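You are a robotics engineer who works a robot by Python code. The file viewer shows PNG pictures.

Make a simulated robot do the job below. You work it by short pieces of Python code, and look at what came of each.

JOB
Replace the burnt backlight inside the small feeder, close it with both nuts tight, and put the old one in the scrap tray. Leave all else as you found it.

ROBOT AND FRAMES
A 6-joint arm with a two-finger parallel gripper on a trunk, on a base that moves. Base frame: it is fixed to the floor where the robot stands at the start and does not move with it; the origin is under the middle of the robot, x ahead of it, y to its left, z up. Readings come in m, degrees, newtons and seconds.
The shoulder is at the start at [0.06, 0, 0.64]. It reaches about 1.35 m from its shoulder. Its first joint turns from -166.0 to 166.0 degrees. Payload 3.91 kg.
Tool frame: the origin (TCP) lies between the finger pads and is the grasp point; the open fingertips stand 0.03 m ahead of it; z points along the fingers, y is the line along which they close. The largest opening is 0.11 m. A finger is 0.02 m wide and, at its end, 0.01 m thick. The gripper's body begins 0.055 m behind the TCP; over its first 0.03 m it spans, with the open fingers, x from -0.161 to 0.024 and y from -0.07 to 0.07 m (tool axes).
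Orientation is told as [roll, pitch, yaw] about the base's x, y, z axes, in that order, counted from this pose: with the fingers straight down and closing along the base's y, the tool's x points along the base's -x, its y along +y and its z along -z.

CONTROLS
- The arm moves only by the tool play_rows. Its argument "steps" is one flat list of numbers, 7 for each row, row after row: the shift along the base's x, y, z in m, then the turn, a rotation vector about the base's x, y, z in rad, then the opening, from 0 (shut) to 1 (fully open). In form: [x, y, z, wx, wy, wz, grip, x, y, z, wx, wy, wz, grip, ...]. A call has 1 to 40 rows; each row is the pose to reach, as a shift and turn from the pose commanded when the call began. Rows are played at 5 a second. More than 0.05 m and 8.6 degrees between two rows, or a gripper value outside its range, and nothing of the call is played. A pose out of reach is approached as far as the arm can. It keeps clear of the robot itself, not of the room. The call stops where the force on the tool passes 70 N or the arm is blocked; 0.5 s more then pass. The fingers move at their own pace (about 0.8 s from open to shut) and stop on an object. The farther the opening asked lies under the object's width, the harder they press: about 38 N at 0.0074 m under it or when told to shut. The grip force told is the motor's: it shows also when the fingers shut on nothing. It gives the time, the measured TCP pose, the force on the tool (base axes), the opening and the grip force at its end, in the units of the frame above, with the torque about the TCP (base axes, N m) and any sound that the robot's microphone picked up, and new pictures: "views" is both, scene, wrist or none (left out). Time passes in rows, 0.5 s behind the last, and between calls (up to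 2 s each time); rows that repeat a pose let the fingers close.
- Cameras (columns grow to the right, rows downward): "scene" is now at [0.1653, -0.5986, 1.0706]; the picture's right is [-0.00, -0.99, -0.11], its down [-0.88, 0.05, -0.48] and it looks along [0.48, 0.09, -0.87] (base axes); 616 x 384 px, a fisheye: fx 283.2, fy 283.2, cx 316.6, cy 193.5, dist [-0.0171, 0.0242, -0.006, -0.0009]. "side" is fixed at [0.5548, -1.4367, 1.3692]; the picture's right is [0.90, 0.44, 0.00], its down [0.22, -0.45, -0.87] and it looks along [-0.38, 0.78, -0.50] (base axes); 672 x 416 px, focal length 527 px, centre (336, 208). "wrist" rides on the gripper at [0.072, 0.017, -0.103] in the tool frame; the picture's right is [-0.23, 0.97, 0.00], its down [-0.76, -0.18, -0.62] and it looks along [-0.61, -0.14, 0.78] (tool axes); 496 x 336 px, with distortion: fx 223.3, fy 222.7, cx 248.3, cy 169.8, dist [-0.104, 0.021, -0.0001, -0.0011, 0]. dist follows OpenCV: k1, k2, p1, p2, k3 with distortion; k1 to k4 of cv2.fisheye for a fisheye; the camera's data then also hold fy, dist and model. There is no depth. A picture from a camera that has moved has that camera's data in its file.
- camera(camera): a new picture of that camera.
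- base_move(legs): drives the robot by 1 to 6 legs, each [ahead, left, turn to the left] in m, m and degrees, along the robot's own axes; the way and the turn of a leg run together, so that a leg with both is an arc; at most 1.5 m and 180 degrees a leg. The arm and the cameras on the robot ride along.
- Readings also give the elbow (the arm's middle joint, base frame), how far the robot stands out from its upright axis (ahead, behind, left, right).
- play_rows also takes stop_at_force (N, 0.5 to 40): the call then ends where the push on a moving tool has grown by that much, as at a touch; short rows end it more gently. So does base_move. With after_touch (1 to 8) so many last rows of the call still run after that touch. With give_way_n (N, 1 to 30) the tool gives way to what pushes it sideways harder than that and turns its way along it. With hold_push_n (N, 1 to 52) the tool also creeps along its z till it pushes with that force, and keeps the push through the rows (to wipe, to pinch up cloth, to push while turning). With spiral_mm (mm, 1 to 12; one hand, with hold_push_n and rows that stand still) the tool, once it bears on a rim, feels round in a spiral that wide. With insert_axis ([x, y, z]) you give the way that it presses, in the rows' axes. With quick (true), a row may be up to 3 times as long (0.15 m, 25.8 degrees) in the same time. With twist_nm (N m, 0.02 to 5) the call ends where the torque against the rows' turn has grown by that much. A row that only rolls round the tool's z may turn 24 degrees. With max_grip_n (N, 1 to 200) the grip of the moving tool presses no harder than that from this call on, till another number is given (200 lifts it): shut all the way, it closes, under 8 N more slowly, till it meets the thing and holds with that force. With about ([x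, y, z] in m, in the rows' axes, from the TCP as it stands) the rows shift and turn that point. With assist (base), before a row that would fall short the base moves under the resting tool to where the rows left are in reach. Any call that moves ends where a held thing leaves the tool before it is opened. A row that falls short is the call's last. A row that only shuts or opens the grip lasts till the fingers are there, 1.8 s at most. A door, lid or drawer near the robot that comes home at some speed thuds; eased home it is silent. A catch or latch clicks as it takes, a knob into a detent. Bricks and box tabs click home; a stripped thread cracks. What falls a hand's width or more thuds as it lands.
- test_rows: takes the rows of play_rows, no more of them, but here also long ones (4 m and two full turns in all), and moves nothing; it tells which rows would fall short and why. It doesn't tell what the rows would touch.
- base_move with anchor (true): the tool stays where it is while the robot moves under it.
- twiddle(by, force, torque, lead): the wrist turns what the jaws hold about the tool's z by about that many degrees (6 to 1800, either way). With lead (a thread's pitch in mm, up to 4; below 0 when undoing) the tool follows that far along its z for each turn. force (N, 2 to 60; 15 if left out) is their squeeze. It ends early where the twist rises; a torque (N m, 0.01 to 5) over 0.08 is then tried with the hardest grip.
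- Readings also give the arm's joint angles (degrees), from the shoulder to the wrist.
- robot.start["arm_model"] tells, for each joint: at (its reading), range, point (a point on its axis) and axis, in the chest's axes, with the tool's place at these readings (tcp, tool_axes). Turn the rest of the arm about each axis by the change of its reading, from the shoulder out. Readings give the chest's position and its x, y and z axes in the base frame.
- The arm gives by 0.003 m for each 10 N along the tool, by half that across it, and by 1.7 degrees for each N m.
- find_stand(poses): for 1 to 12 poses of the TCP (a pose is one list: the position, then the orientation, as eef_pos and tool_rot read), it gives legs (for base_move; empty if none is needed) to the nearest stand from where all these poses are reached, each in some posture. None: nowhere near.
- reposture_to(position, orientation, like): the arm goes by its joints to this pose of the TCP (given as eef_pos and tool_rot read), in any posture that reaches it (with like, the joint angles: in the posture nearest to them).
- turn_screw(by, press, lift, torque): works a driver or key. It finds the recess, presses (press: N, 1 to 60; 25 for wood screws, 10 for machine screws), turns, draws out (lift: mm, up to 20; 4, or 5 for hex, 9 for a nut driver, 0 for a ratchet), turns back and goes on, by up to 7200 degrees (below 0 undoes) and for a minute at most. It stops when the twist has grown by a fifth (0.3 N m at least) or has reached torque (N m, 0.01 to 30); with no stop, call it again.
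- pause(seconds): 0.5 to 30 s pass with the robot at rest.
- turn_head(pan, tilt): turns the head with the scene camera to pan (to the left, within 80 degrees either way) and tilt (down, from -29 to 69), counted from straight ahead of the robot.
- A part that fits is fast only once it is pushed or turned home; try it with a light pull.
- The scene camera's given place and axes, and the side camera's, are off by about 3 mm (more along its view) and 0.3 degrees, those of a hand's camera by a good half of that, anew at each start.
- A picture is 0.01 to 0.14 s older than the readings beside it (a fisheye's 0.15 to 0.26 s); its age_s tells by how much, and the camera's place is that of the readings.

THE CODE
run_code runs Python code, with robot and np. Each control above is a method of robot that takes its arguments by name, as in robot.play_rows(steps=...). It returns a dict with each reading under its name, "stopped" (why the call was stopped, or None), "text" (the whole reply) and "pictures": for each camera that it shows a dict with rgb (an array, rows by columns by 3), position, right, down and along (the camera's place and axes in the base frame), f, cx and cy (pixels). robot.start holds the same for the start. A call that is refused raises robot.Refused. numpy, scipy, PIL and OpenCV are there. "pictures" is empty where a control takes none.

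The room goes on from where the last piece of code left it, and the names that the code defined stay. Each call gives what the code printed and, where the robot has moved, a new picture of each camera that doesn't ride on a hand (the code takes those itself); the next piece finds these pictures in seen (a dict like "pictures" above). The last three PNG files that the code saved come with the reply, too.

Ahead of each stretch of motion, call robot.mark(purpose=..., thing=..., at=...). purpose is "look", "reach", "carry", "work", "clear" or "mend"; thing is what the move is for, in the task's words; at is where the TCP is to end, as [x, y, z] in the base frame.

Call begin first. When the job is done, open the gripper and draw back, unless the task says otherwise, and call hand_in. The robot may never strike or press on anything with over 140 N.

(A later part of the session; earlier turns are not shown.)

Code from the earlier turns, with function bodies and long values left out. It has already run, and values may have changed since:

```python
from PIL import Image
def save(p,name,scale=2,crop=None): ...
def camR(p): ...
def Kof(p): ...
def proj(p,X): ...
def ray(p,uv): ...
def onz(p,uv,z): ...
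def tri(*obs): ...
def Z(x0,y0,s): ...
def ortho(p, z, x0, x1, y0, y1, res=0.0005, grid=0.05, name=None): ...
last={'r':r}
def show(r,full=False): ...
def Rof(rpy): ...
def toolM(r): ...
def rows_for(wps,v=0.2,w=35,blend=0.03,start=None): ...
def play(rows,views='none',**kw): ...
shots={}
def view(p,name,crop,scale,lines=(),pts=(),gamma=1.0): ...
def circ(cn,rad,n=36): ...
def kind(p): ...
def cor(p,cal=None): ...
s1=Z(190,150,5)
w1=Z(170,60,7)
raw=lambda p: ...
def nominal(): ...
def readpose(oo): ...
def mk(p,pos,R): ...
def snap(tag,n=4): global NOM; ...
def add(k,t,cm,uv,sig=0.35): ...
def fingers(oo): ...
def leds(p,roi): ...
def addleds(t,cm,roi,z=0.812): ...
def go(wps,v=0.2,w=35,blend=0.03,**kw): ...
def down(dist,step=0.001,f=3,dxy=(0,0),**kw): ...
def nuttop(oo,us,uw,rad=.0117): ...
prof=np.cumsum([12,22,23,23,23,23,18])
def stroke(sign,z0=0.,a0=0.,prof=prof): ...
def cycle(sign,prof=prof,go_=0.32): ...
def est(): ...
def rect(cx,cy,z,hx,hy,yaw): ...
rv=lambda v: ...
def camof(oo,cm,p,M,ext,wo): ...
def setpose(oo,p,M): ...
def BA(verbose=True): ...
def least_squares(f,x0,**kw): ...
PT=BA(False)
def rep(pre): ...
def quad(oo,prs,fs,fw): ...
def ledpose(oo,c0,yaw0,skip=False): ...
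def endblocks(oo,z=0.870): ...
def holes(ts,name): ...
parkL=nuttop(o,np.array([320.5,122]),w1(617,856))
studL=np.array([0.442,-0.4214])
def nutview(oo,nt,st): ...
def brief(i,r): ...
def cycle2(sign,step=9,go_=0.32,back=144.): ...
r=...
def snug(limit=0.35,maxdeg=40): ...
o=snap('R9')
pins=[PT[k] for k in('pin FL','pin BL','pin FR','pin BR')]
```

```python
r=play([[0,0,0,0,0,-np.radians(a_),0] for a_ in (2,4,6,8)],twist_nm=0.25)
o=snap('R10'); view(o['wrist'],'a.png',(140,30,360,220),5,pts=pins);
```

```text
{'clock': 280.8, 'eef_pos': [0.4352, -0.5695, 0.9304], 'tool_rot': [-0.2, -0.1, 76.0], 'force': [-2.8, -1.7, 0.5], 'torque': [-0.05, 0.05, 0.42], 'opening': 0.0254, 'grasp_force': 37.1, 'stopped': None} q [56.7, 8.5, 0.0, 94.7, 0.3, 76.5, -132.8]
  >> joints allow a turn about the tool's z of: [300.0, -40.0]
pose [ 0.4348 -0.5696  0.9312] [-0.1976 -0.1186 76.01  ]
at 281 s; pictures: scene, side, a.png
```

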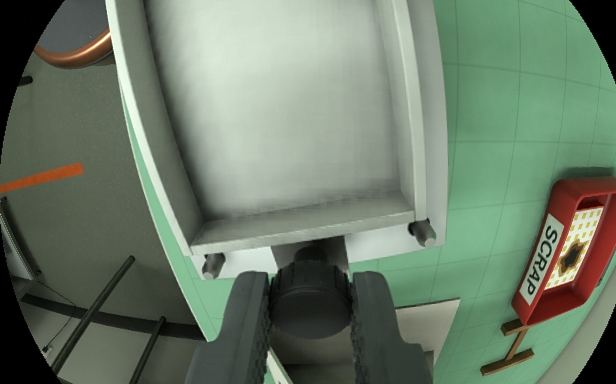

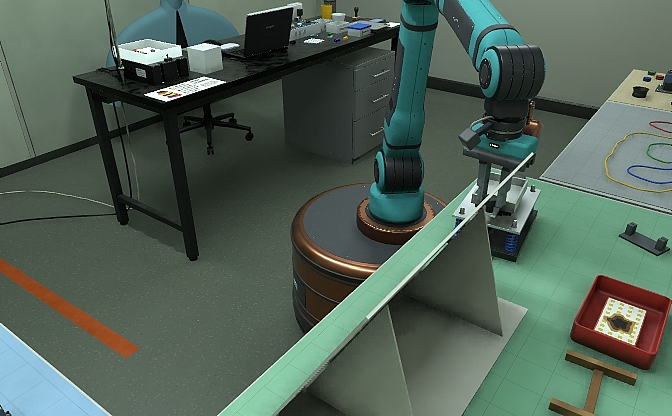

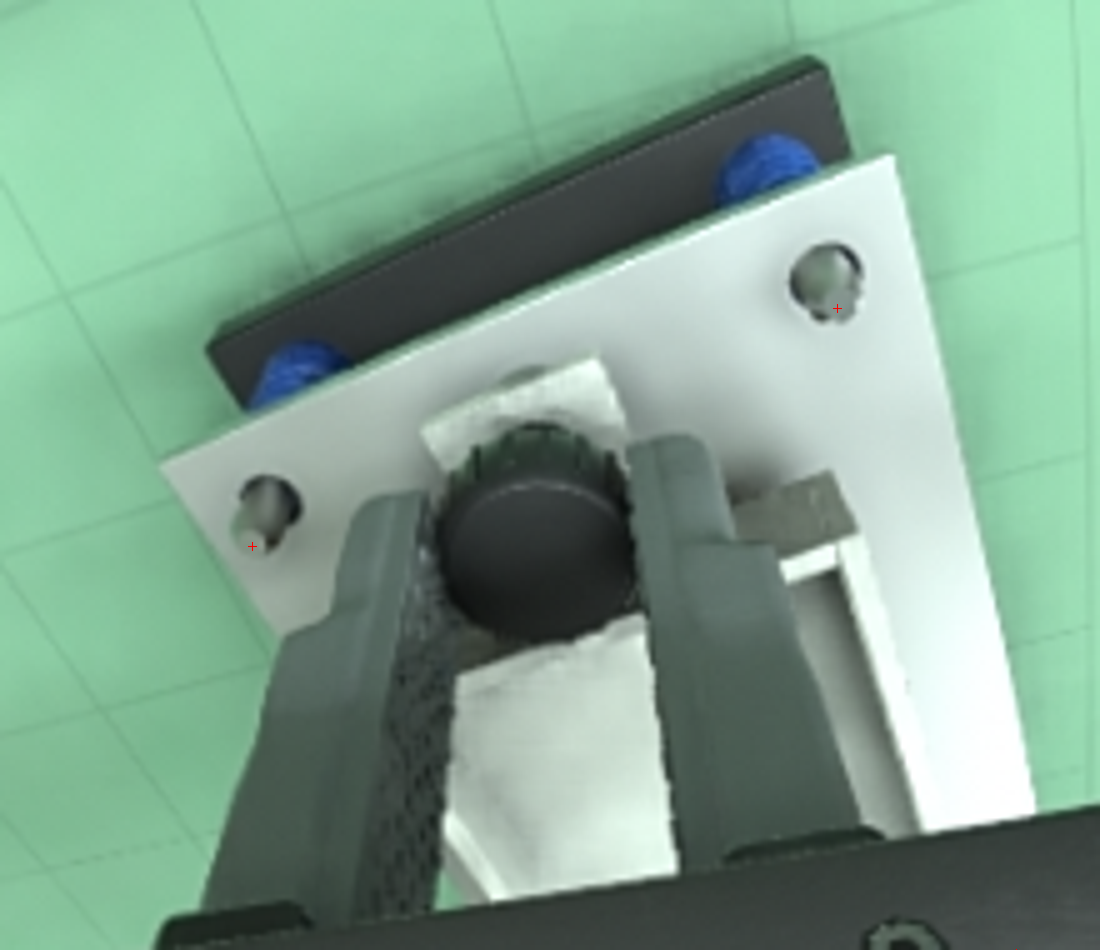

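```python
robot.mark(purpose='clear',thing='right nut',at=[0.435,-0.5695,0.97])
play([[0,0,0,0,0,0,0.29],[0,0,0,0,0,0,0.36]]); shots['R10']['r2']=last['r']
robot.mark(purpose='reach',thing='left nut',at=(parkL+[0,0,0.0215]).tolist())
go([([0.435,-0.5695,0.975],78,0.38),([parkL[0],parkL[1]-0.02,0.965],98,0.38),([parkL[0],parkL[1],0.91],100,0.38),([parkL[0],parkL[1],0.87],100,0.38)],v=0.17,blend=0.025)
o=snap('PL1'); Lc=[circ(parkL,.0117)]
view(o['scene'],'a.png',(190,150,450,384),5,Lc,gamma=.6)
view(o['wrist'],'b.png',(170,60,330,220),7,Lc,gamma=.7);
```

```text
{'clock': 281.8, 'eef_pos': [0.4356, -0.5696, 0.9306], 'tool_rot': [-0.1, -0.1, 75.1], 'force': [-0.1, 0.7, 0.4], 'torque': [-0.01, 0.01, 0.02], 'opening': 0.0393, 'grasp_force': 0.0, 'stopped': None} q [56.7, 8.6, 0.0, 94.5, 0.2, 76.6, -131.9]
  >> mean force: [-0.55, -0.62, -0.07]
  >> joints allow a turn about the tool's z of: [300.0, -40.0]
{'clock': 285.2, 'eef_pos': [0.4492, -0.2834, 0.8706], 'tool_rot': [0.0, 0.2, 99.4], 'force': [-0.3, 0.5, 0.4], 'torque': [-0.01, 0.05, 0.01], 'opening': 0.0426, 'grasp_force': 0.0, 'stopped': None} q [36.1, -9.1, 0.0, 120.3, -0.1, 68.4, -135.4]
  >> joints allow a turn about the tool's z of: [300.0, -30.0]
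pose [ 0.4497 -0.2839  0.871 ] [-0.0183  0.2138 99.4333]
at 285 s; pictures: scene, side, a.png, b.png
```

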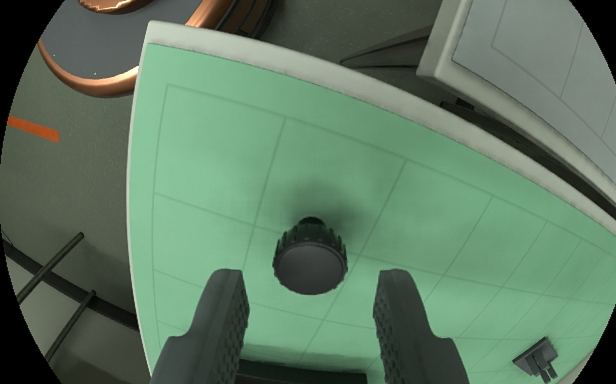

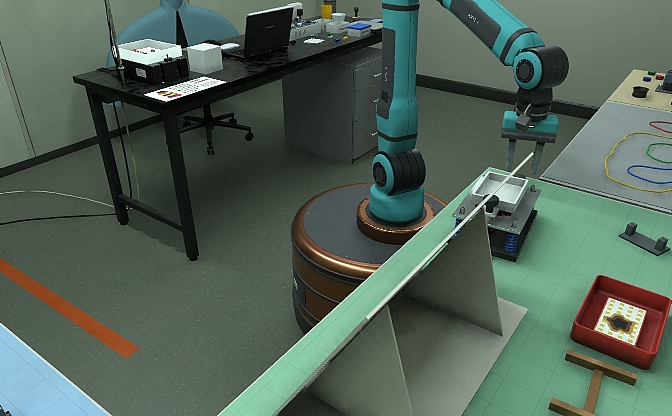

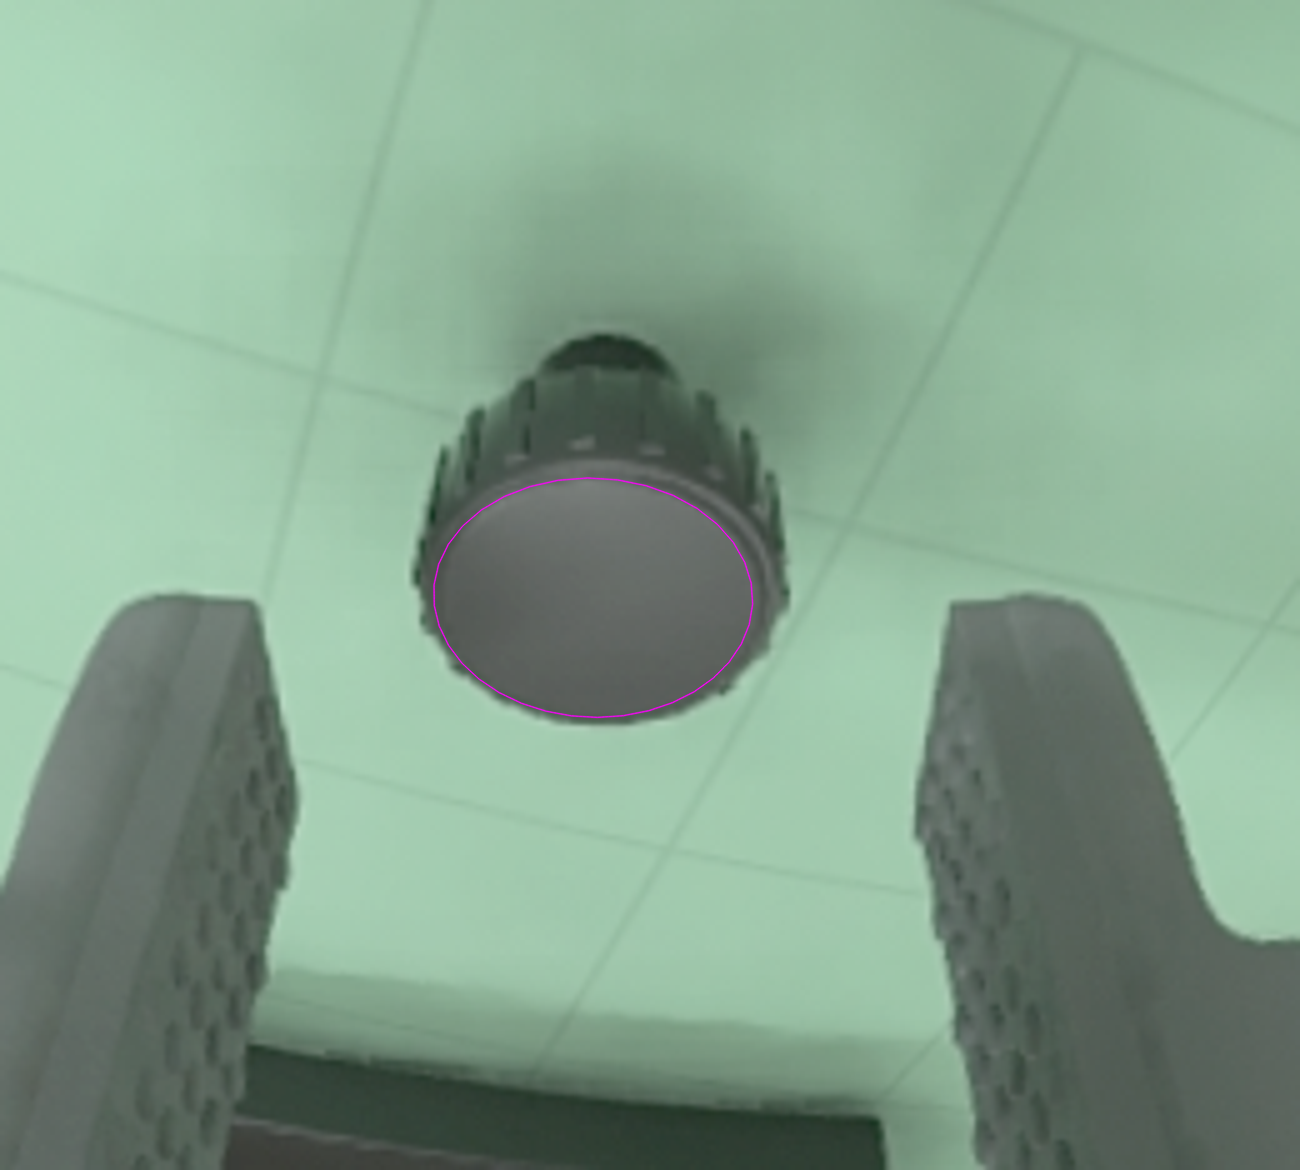

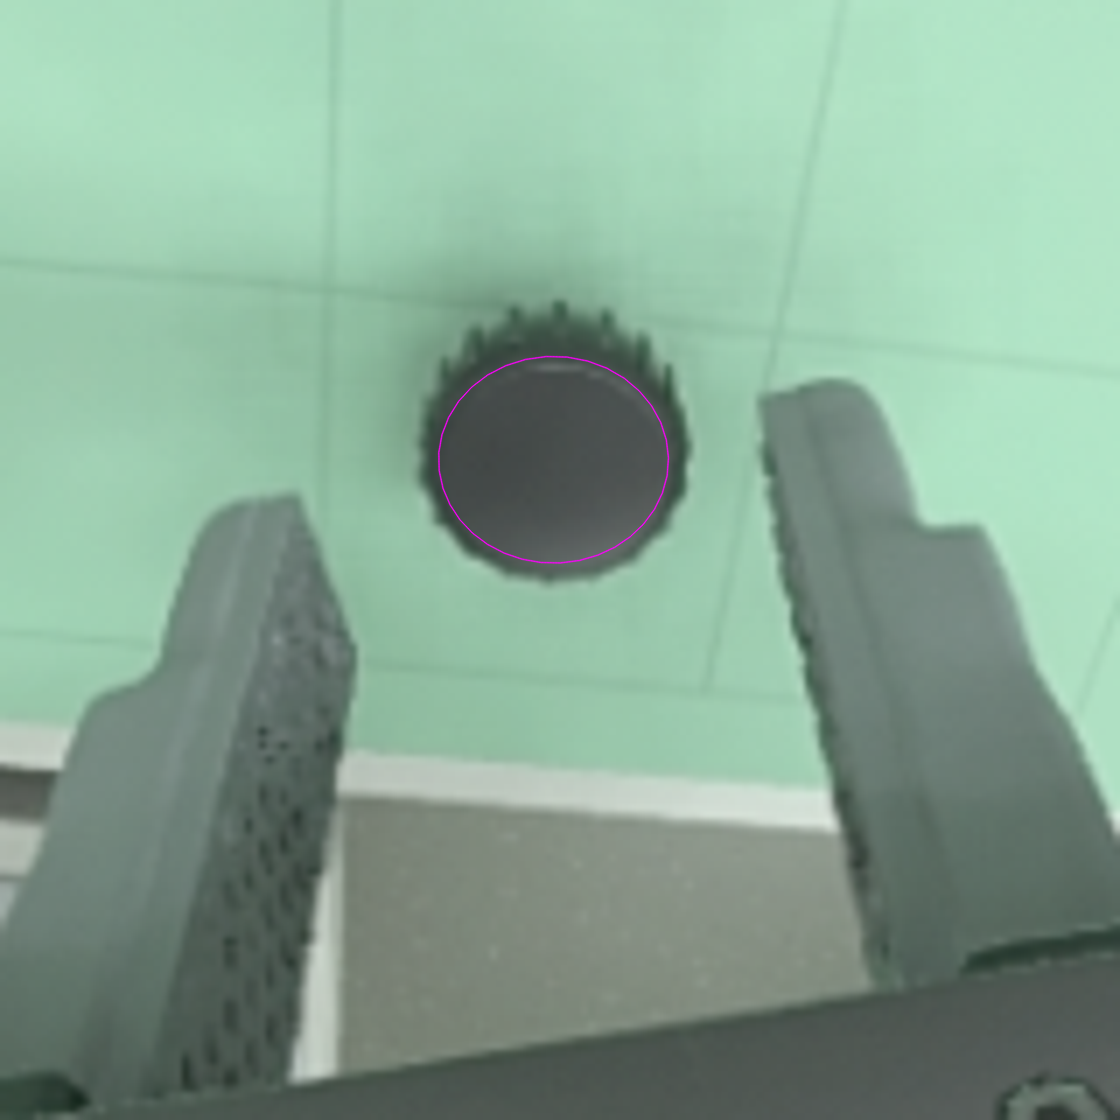

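```python
n=nuttop(o,s1(601,595),w1(554,468))
rows=rows_for([(n+[0,0,0.0215],99.6,0.33)],v=0.05,start=est())
rows=np.vstack([rows,np.r_[rows[-1,:6],0.3],np.r_[rows[-1,:6],0]])
r=play(rows,max_grip_n=18)
o=snap('PL2')
assert 0.024<r['opening']<0.028
tg=studL+[0.001,0]
robot.mark(purpose='carry',thing='left nut',at=[tg[0],tg[1],0.936])
go([([n[0],n[1],0.975],104,0),([tg[0],tg[1],0.98],113,0),([tg[0],tg[1],0.951],113,0)],v=0.15,blend=0.03)
o=snap('L5'); nutview(o,np.array([0,0,0.0215]),studL)
Image.fromarray(np.hstack([view(o['scene'],None,(240,220,380,360),5,gamma=.6),view(o['wrist'],None,(200,80,300,180),7,gamma=.7)])).save('c.png')
```

```text
nut [ 0.4493 -0.2842  0.8292] rel [-0.0004 -0.0003 -0.0418] tool [0.0001 0.0005 0.0418] res [-0.2807 -0.0347 -0.5452  0.0711]
{'clock': 288.2, 'eef_pos': [0.4483, -0.2841, 0.8498], 'tool_rot': [0.1, 0.0, 99.4], 'force': [0.3, 0.2, 0.5], 'torque': [0.01, 0.0, 0.0], 'opening': 0.0259, 'grasp_force': 19.3, 'stopped': None} q [36.2, -8.4, 0.0, 121.9, 0.0, 66.4, -135.6]
  >> mean force: [0.04, -0.08, 0.14]
  >> joints allow a turn about the tool's z of: [300.0, -30.0]
pose [ 0.4487 -0.2838  0.8494] [ 0.084  -0.0468 99.3972]
{'clock': 291.3, 'eef_pos': [0.4441, -0.4221, 0.9513], 'tool_rot': [-0.2, -0.1, 113.1], 'force': [0.5, -0.1, -0.8], 'torque': [0.03, -0.01, -0.05], 'opening': 0.0259, 'grasp_force': 18.6, 'stopped': None} q [47.9, -2.2, 0.0, 104.9, 0.2, 77.1, -161.1]
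  >> joints allow a turn about the tool's z of: [330.0, -10.0]
pose [ 0.4441 -0.4223  0.9514] [ -0.2327  -0.0734 113.1226]
nut bottom [ 0.4443 -0.4222  0.9019]
at 291 s; pictures: scene, side, a.png, b.png, c.png
```

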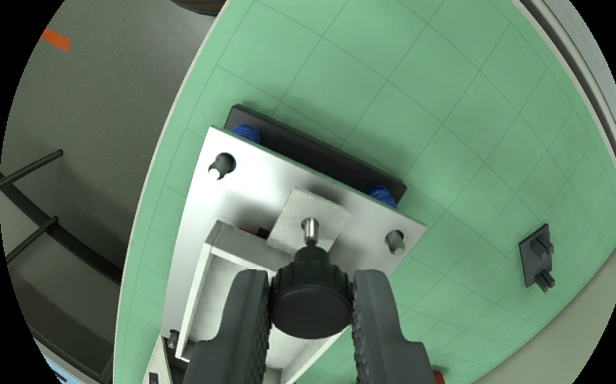

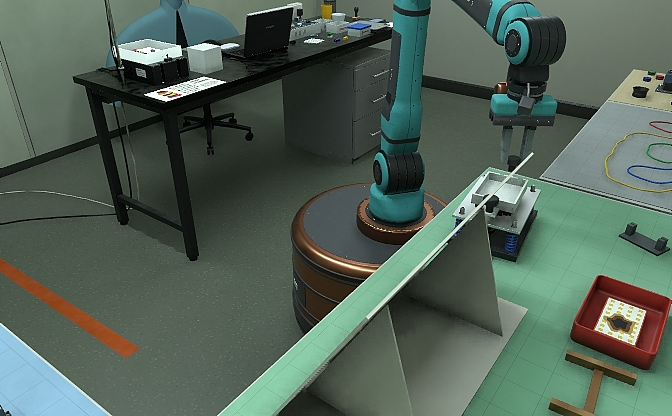

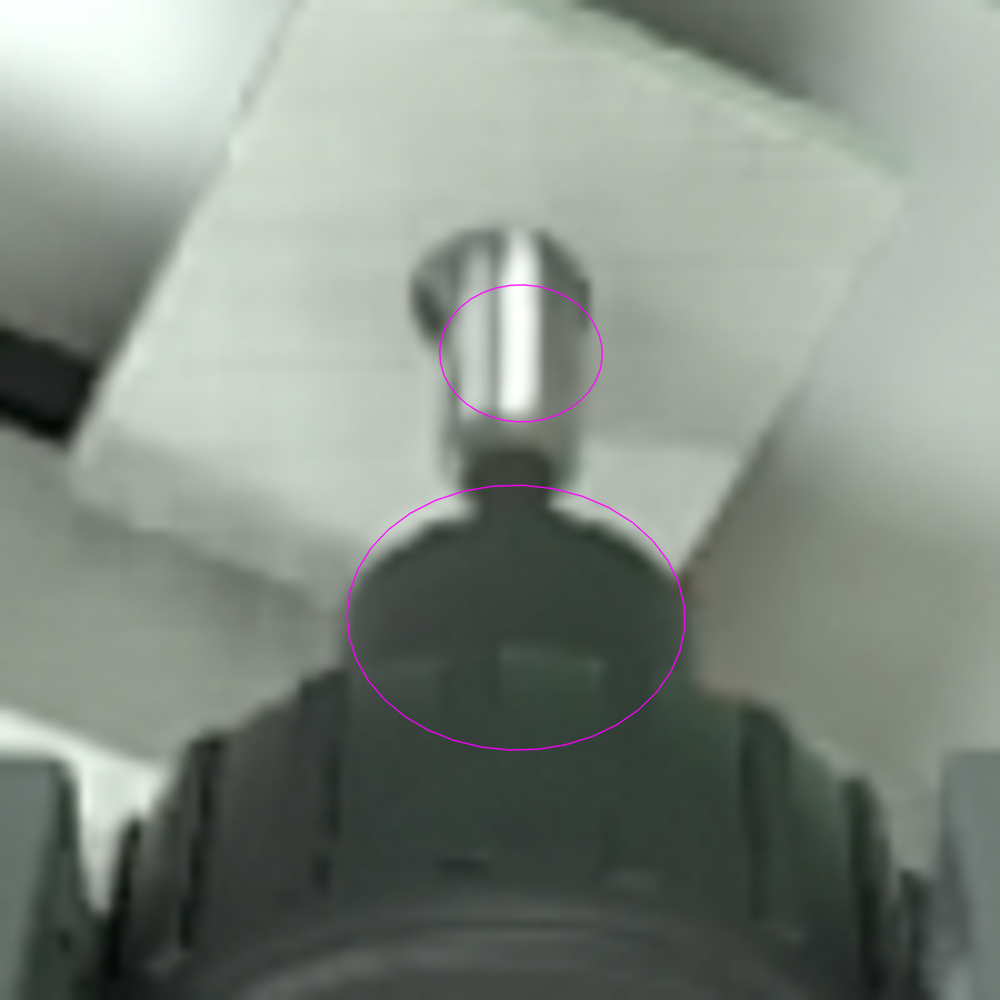

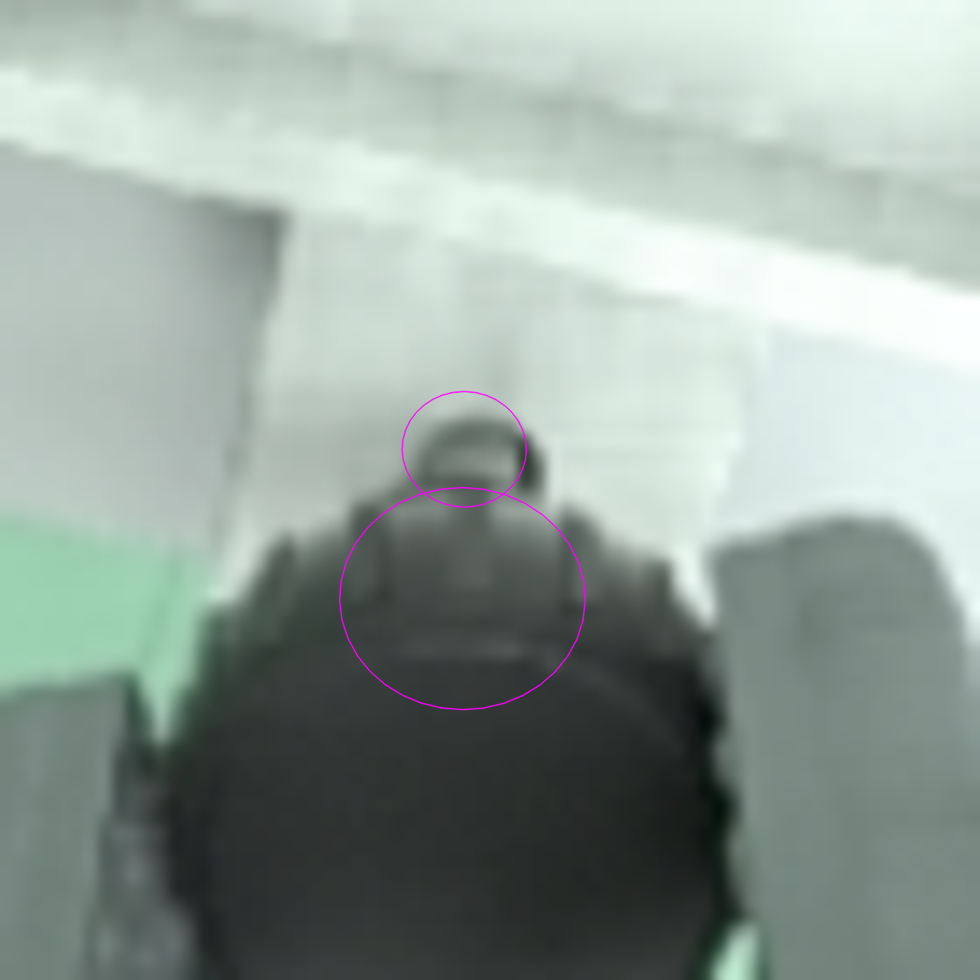

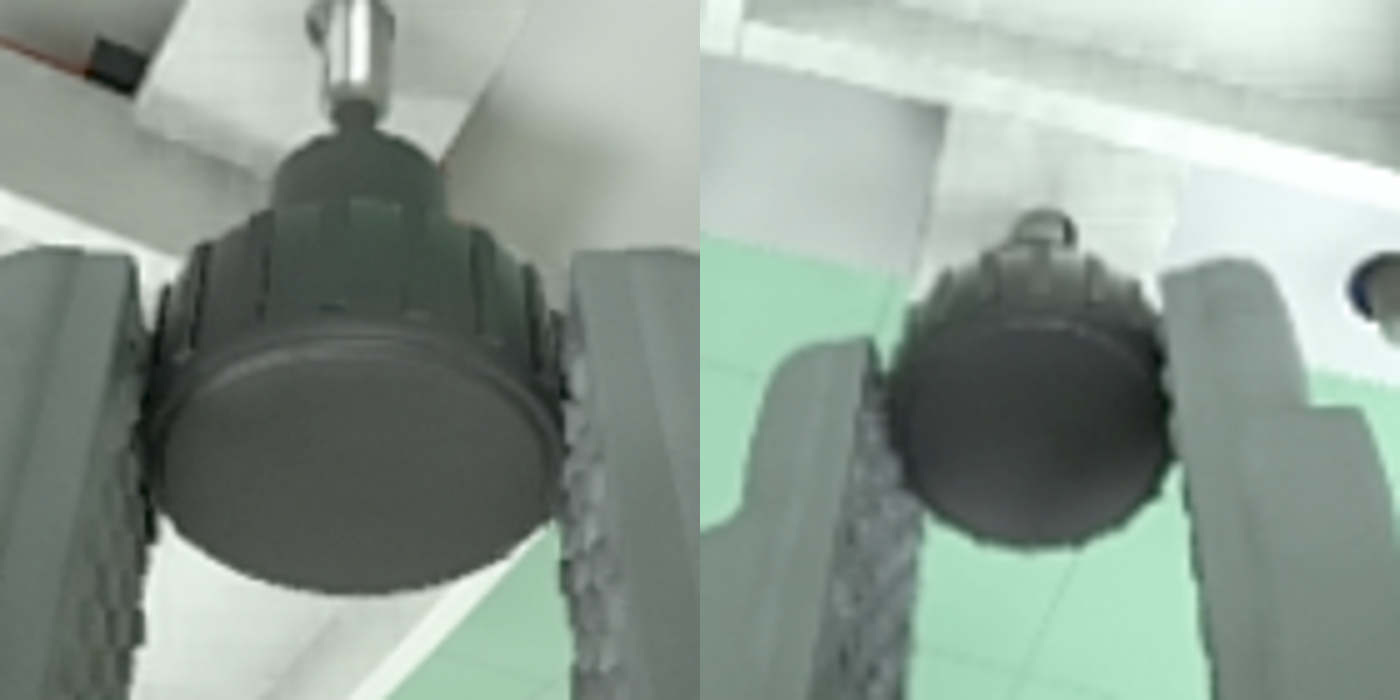

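```python
za=Z(260,195,10);zb_=Z(215,80,14)
h,e=tri((o['scene'],za(502,299)),(o['wrist'],zb_(482,475))); print('hole',h,e)
tip=onz(o['scene'],za(510,484),h[2]+0.013); print('tip',tip)
nt=(nuttop(o,Z(240,220,5)(357,470),Z(200,80,7)(337,432))-o['p'])@o['M']
bt=o['p']+o['M']@[0.0008,0,nt[2]+0.028]; print('nut bottom',bt)
st=onz(o['scene'],za(515,296),h[2]); d=(st+tip)/2-bt; print(st,d)
play([[d[0]*f,d[1]*f,-0.004*f,0,0,0,0] for f in (.4,.8,1)])
o=snap('L6'); nutview(o,np.array([0.0008,0,nt[2]]),studL)
```

```text
hole [ 0.4428 -0.4204  0.8815] [array([0.3, 0. ]), array([ 0.2, -0. ])]
tip [ 0.4435 -0.4211  0.8945]
nut [ 0.4447 -0.4229  0.9311] rel [ 0.0006 -0.0006 -0.0203] tool [ 0.0008 -0.0002  0.0203] res [-0.3974 -0.0526 -0.8128  0.123 ]
nut bottom [ 0.4446 -0.4229  0.9031]
[ 0.4431 -0.4201  0.8815] [-0.0013  0.0024 -0.0152]
{'clock': 292.2, 'eef_pos': [0.4445, -0.4185, 0.947], 'tool_rot': [-0.2, -0.2, 113.1], 'force': [-0.5, 0.5, -0.4], 'torque': [-0.01, 0.0, 0.01], 'opening': 0.0259, 'grasp_force': 18.4, 'stopped': None} q [47.7, -2.4, 0.0, 105.5, 0.2, 76.7, -160.9]
  >> joints allow a turn about the tool's z of: [330.0, -10.0]
pose [ 0.4436 -0.4191  0.9472] [ -0.1784  -0.1312 113.1305]
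nut bottom [ 0.444  -0.4197  0.8989]
at 292 s; pictures: scene, side, a.png, b.png
```

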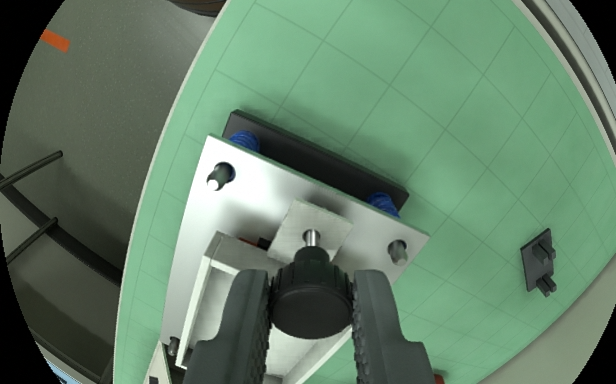

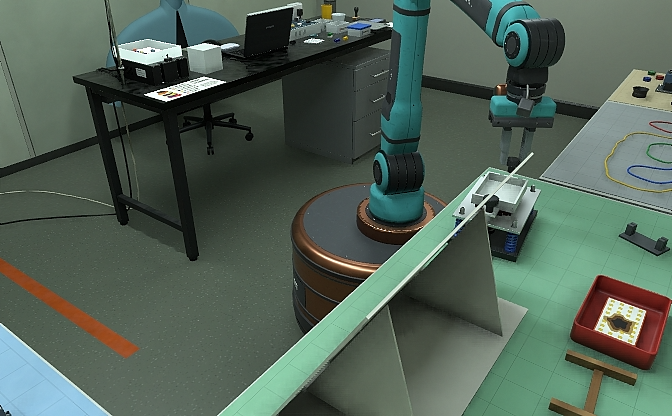

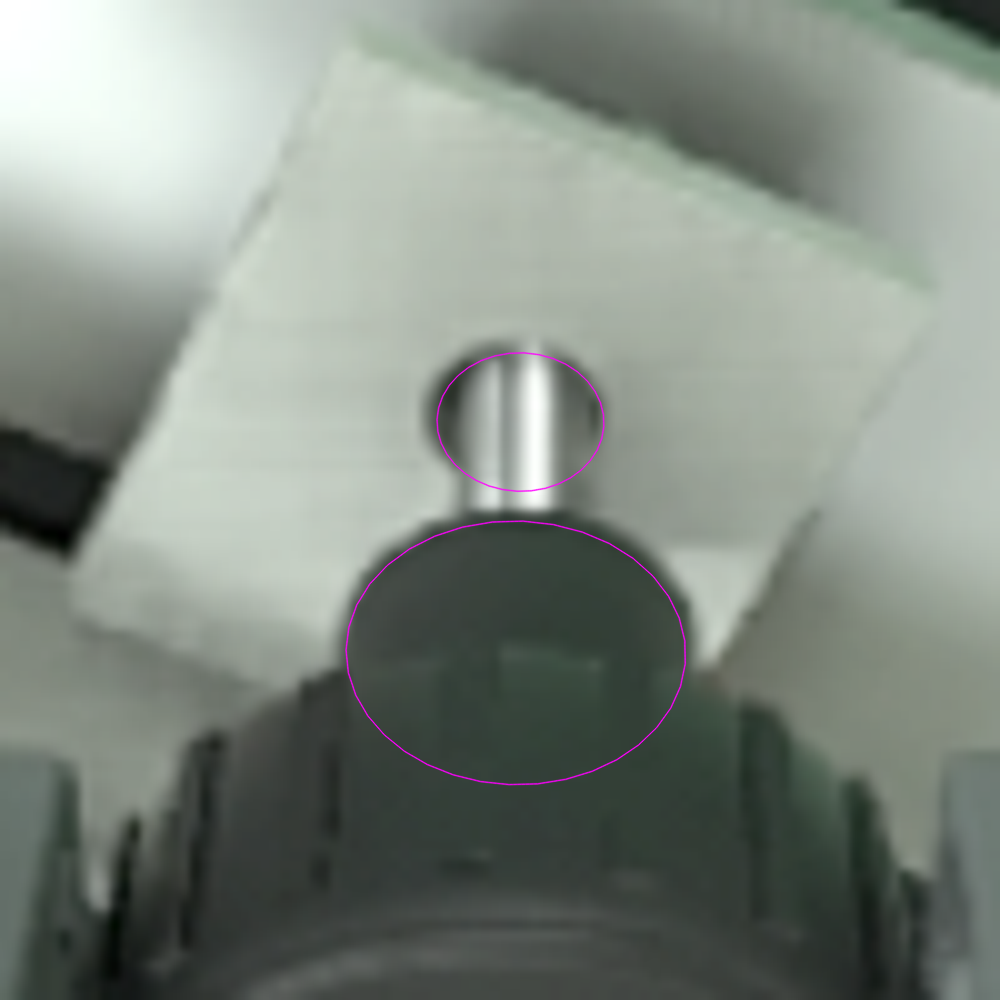

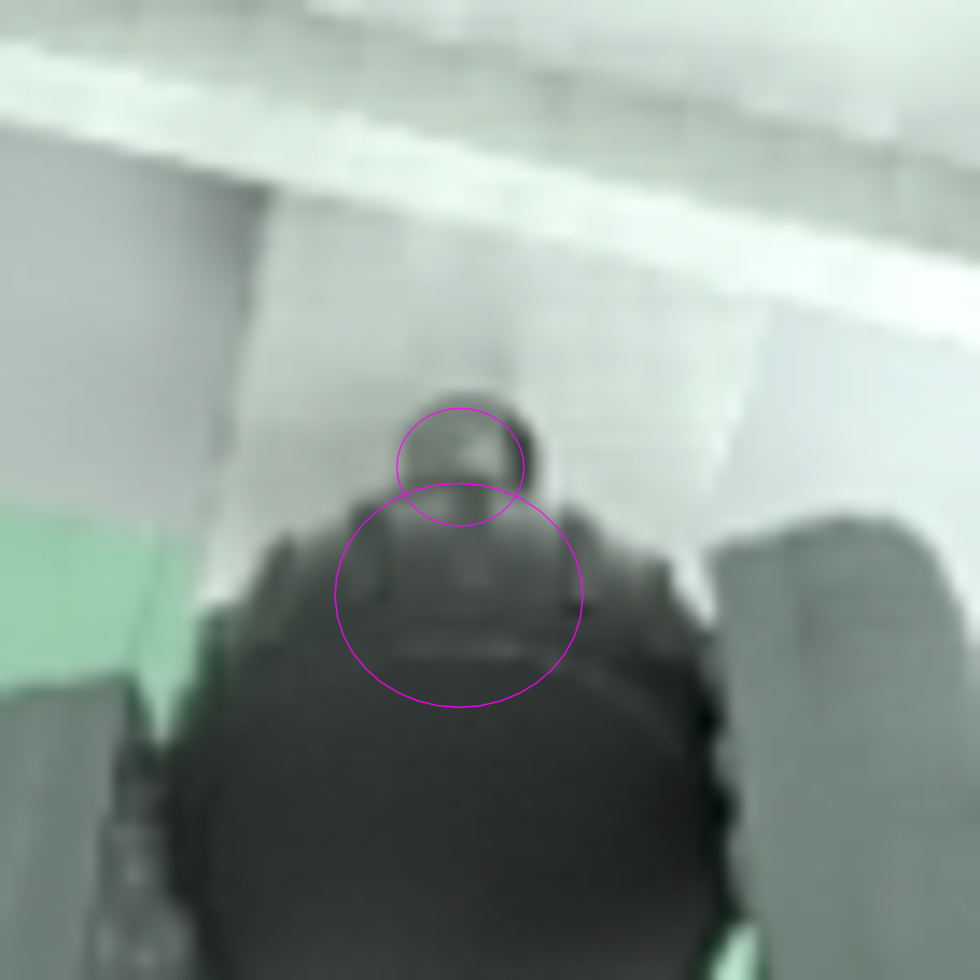

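```python
zs=[.002,.004,.006,.008,.010,.0115,.0125,.0135,.0145,.0155,.0165,.0175]
play([[0.0002,0.0,-z,0,0,0,0] for z in zs],stop_at_force=3.5)
o=snap('L7'); nutview(o,np.array([0.0008,0,nt[2]]),studL)
print(robot.test_rows(steps=np.ravel([[0,0,0,0,0,-np.radians(a_),0] for a_ in np.arange(20,301,20)]).tolist())['text'])
```

```text
{'clock': 294.3, 'eef_pos': [0.4439, -0.4201, 0.935], 'tool_rot': [0.0, 0.0, 113.2], 'force': [0.5, -4.0, -0.8], 'torque': [-0.12, 0.1, -0.02], 'opening': 0.0259, 'grasp_force': 19.1, 'stopped': "stopped in row 8: the force on the tool changed by as much as was asked; the commanded pose now lies on the row's line, as far along as the tool got"} q [47.7, -2.2, 0.0, 106.6, 0.0, 75.4, -160.8]
  >> joints allow a turn about the tool's z of: [330.0, -10.0]
  >> stopped in row 8: the force on the tool changed by as much as was asked; the commanded pose now lies on the row's line, as far along as the tool got
pose [ 0.4437 -0.4205  0.9354] [  0.0359   0.0146 113.1458]
nut bottom [ 0.444  -0.4213  0.8871]
every row is in reach
at 294 s; pictures: scene, side, a.png, b.png
```

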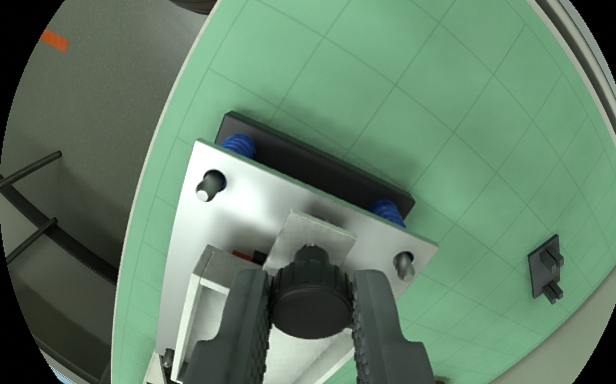

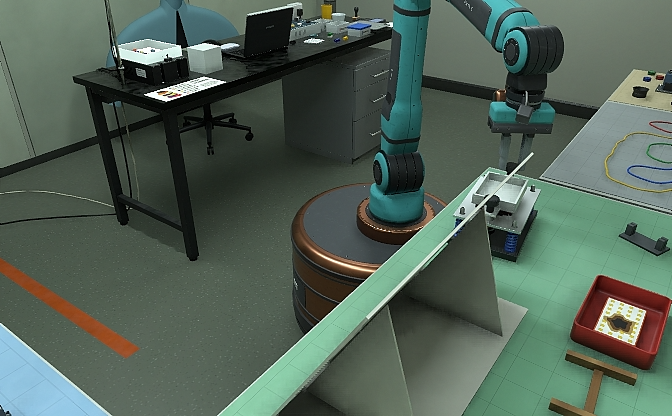

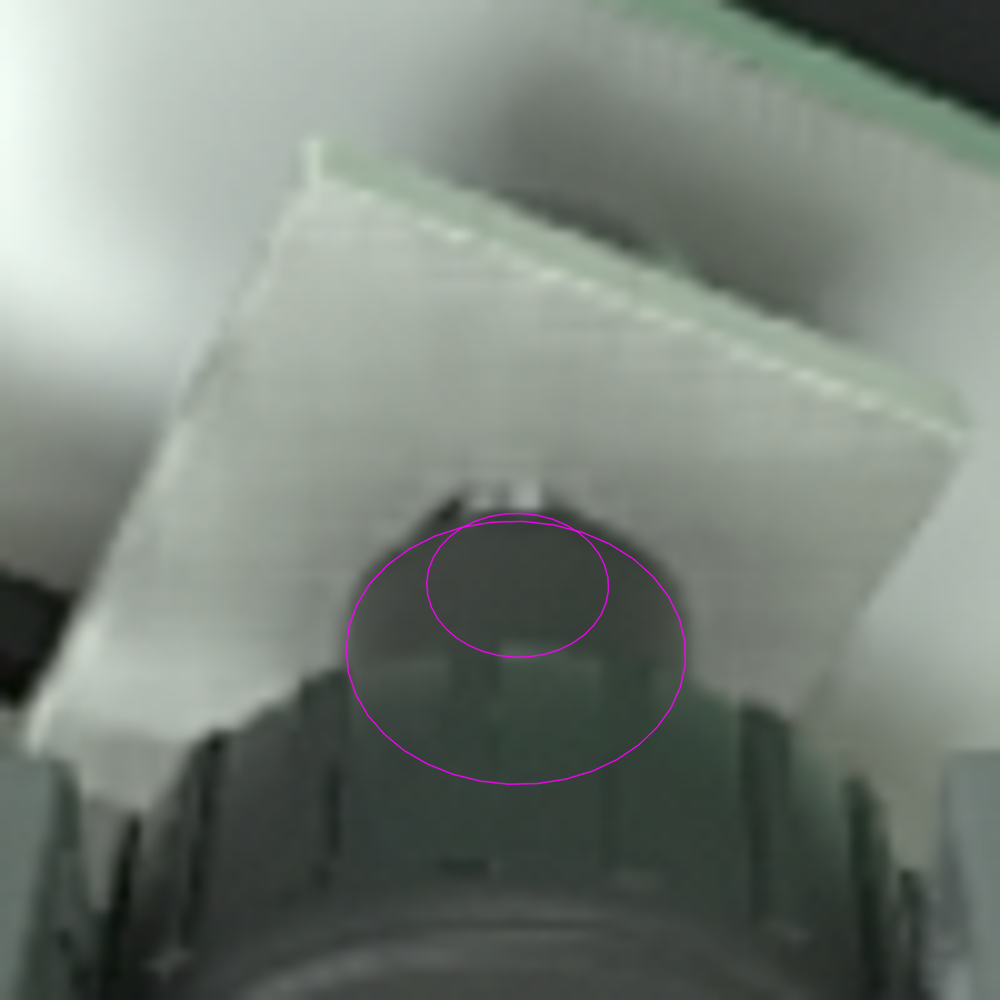

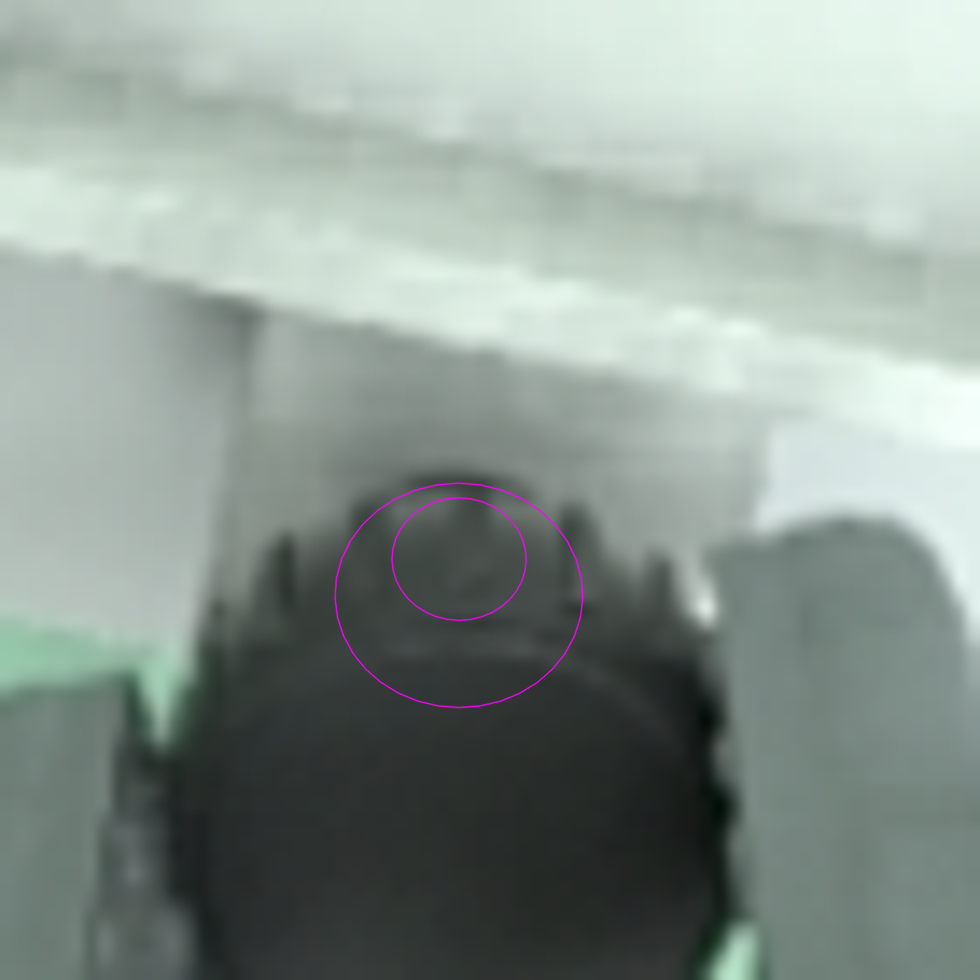

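```python
robot.mark(purpose='work',thing='left nut',at=[0.4437,-0.4213,0.9315])
profL=np.cumsum([8,20,23,23,23,23,23,23,22,14]) # 202 degrees
cax=np.array([0.0002,-0.0012,0]); e0=np.array([0.0003,-0.0007,0])
rows=np.array(stroke(-1,-0.0007,0,profL),float); rows[0,2]/=2
for q in rows: q[:2]=(cax-rv([0,0,q[5]])@e0)[:2]
r=robot.play_rows(steps=rows.ravel().tolist(),twist_nm=0.2); brief(1,r)
fix=np.r_[cax[:2]-rows[-1,:2],0.0011]
for i in range(2,5):
    if r['stopped'] or np.linalg.norm(r['force'])>9: break
    rows=np.array(cycle(-1,profL),float)
    if i==2:
        for k in range(1,len(rows)): rows[k,:3]+=fix*min(1,k/6)
    r=robot.play_rows(steps=rows.ravel().tolist(),twist_nm=0.2); brief(i,r)
    if i==2: snap('L8')
o=snap('L9')
Image.fromarray(np.hstack([view(shots[t]['scene'],None,(240,200,400,350),5,gamma=.6) for t in('L8','L9')])).save('a.png')
Image.fromarray(np.hstack([view(shots[t]['wrist'],None,(200,80,300,180),8,gamma=.7) for t in('L8','L9')])).save('b.png')
```

```text
1 296.7 [0.4433, -0.4217, 0.9353] [-0.2, 0.0, -88.7] [-0.1, -0.5, -0.3] [0.0, -0.25, 0.01] 0.0259 None []
2 302.6 [0.4427, -0.4211, 0.9342] [-0.2, -0.1, -89.3] [1.8, -3.2, 1.1] [-0.12, -0.07, 0.02] 0.0257 None []
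pose [ 0.4431 -0.4215  0.9347] [ -0.2132  -0.1772 -89.332 ]
3 309.0 [0.4426, -0.4211, 0.9337] [-0.1, 0.0, -89.2] [1.0, -3.9, 1.1] [-0.05, -0.03, 0.06] 0.0258 None []
4 315.8 [0.4429, -0.4201, 0.9335] [0.0, 0.0, -88.8] [0.8, -0.2, 1.2] [-0.03, -0.06, -0.04] 0.0258 None []
pose [ 0.4431 -0.4208  0.934 ] [ -0.0172  -0.0111 -88.7603]
at 316 s; pictures: scene, side, a.png, b.png
```

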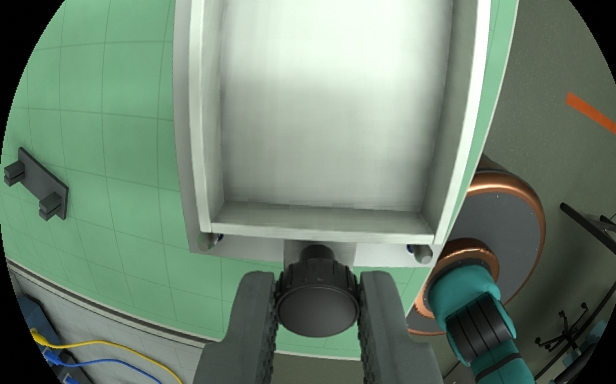

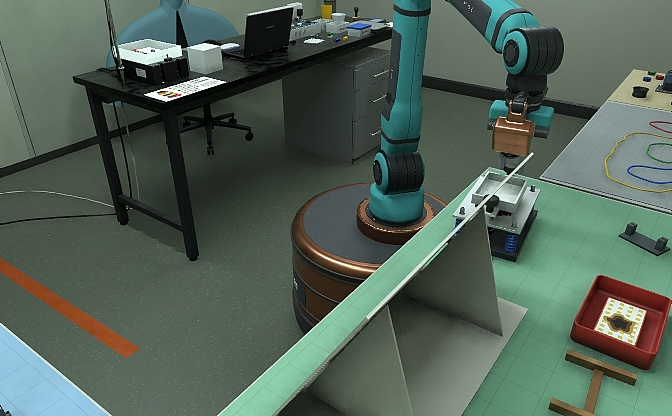

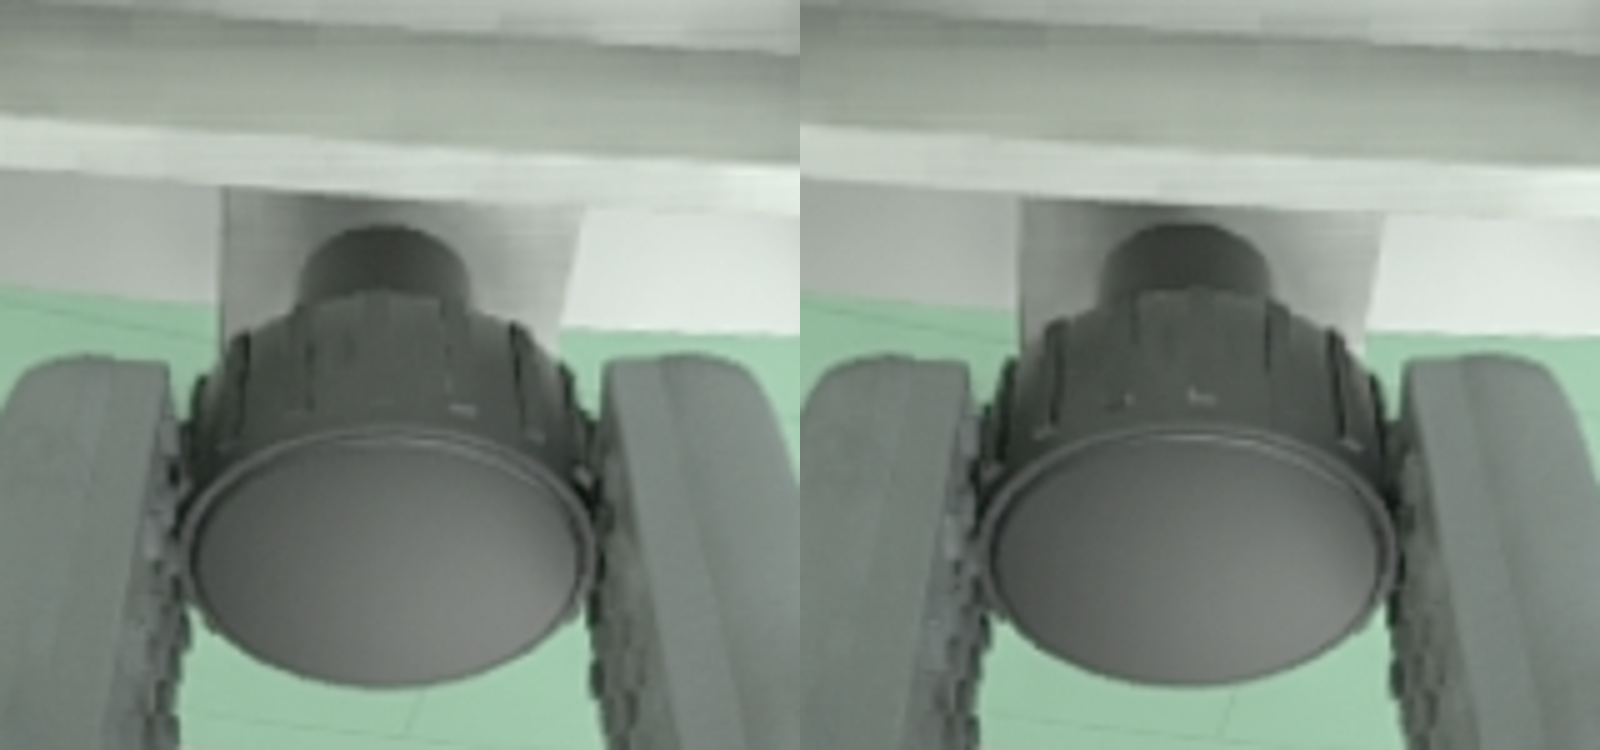

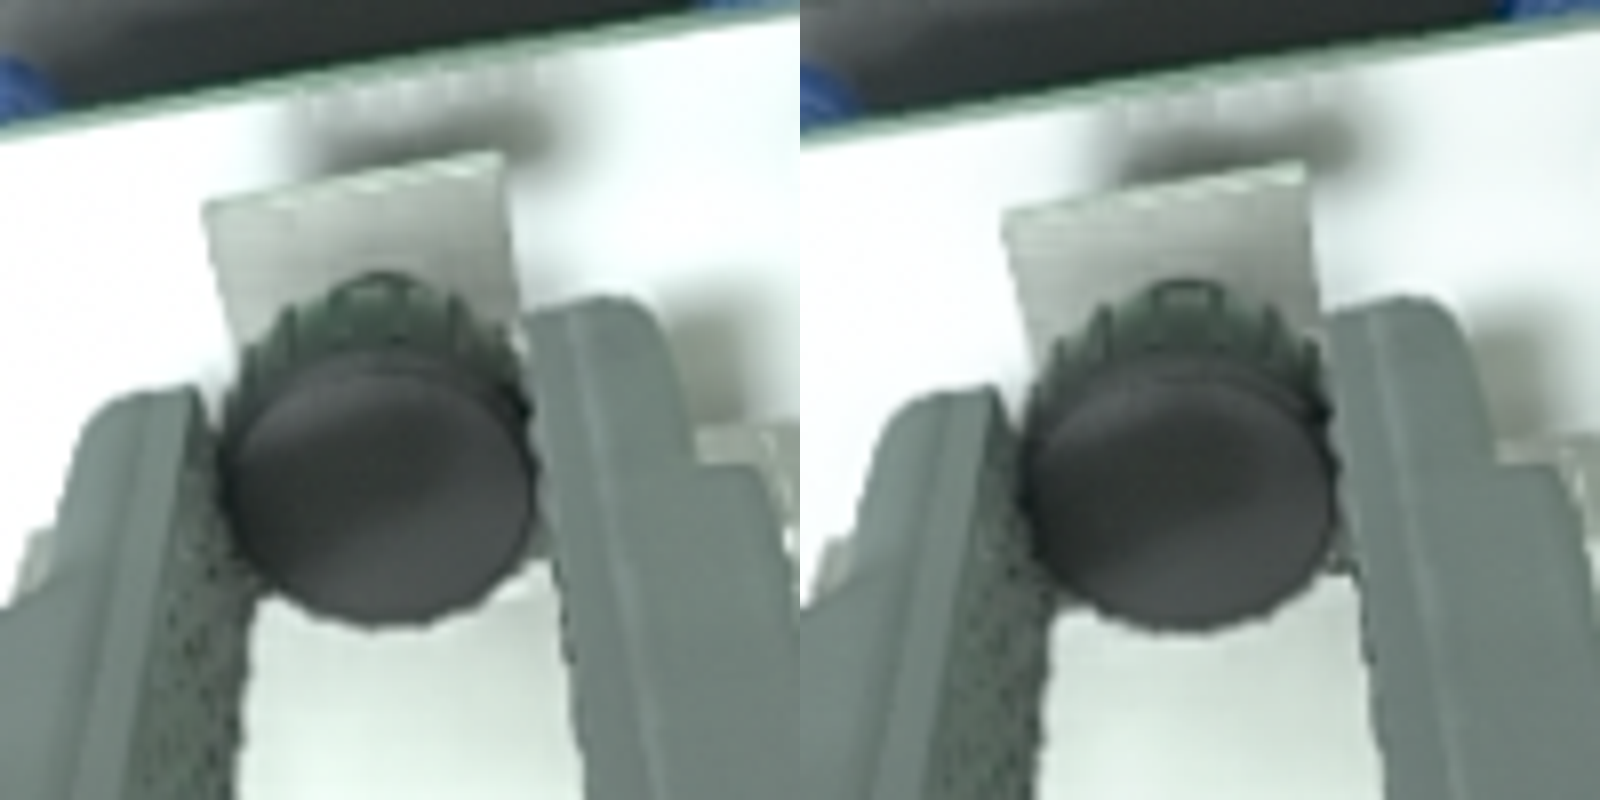

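```python
for i in range(5,8):
    r=robot.play_rows(steps=np.ravel(cycle(-1,profL)).astype(float).tolist(),twist_nm=0.2); brief(i,r)
    if r['stopped'] or np.linalg.norm(r['force'])>9: break
if not r['stopped'] and r['torque'][2]<0.1:
    r=play([[0,0,-a_/360*0.001,0,0,-np.radians(a_),0] for a_ in (5,12,19,25,30,34,37,40)],twist_nm=0.42,max_grip_n=200)
o=snap('L10'); view(o['wrist'],'a.png',(140,30,360,220),5,pts=pins);
```

```text
5 322.3 [0.4425, -0.4195, 0.9331] [-0.3, 0.0, -88.9] [0.6, 0.0, 0.1] [0.08, -0.03, 0.0] 0.0258 None []
6 328.2 [0.442, -0.4198, 0.9336] [-0.1, -0.2, -89.1] [-2.1, -3.8, 0.8] [-0.11, -0.21, 0.04] 0.0258 None []
7 335.0 [0.4423, -0.4198, 0.9329] [-0.2, 0.0, -88.7] [-1.6, -0.4, 1.6] [-0.06, -0.03, 0.01] 0.0258 None []
{'clock': 336.9, 'eef_pos': [0.442, -0.4197, 0.9328], 'tool_rot': [-0.1, -0.1, -128.7], 'force': [1.8, -4.4, 0.0], 'torque': [-0.03, 0.0, 0.28], 'opening': 0.0251, 'grasp_force': 35.6, 'stopped': None} q [47.8, -2.1, 0.0, 106.7, 0.0, 75.3, 80.9]
  >> joints allow a turn about the tool's z of: [90.0, -250.0]
pose [ 0.4424 -0.421   0.9328] [  -0.1052   -0.077  -128.7057]
at 337 s; pictures: scene, side, a.png
```

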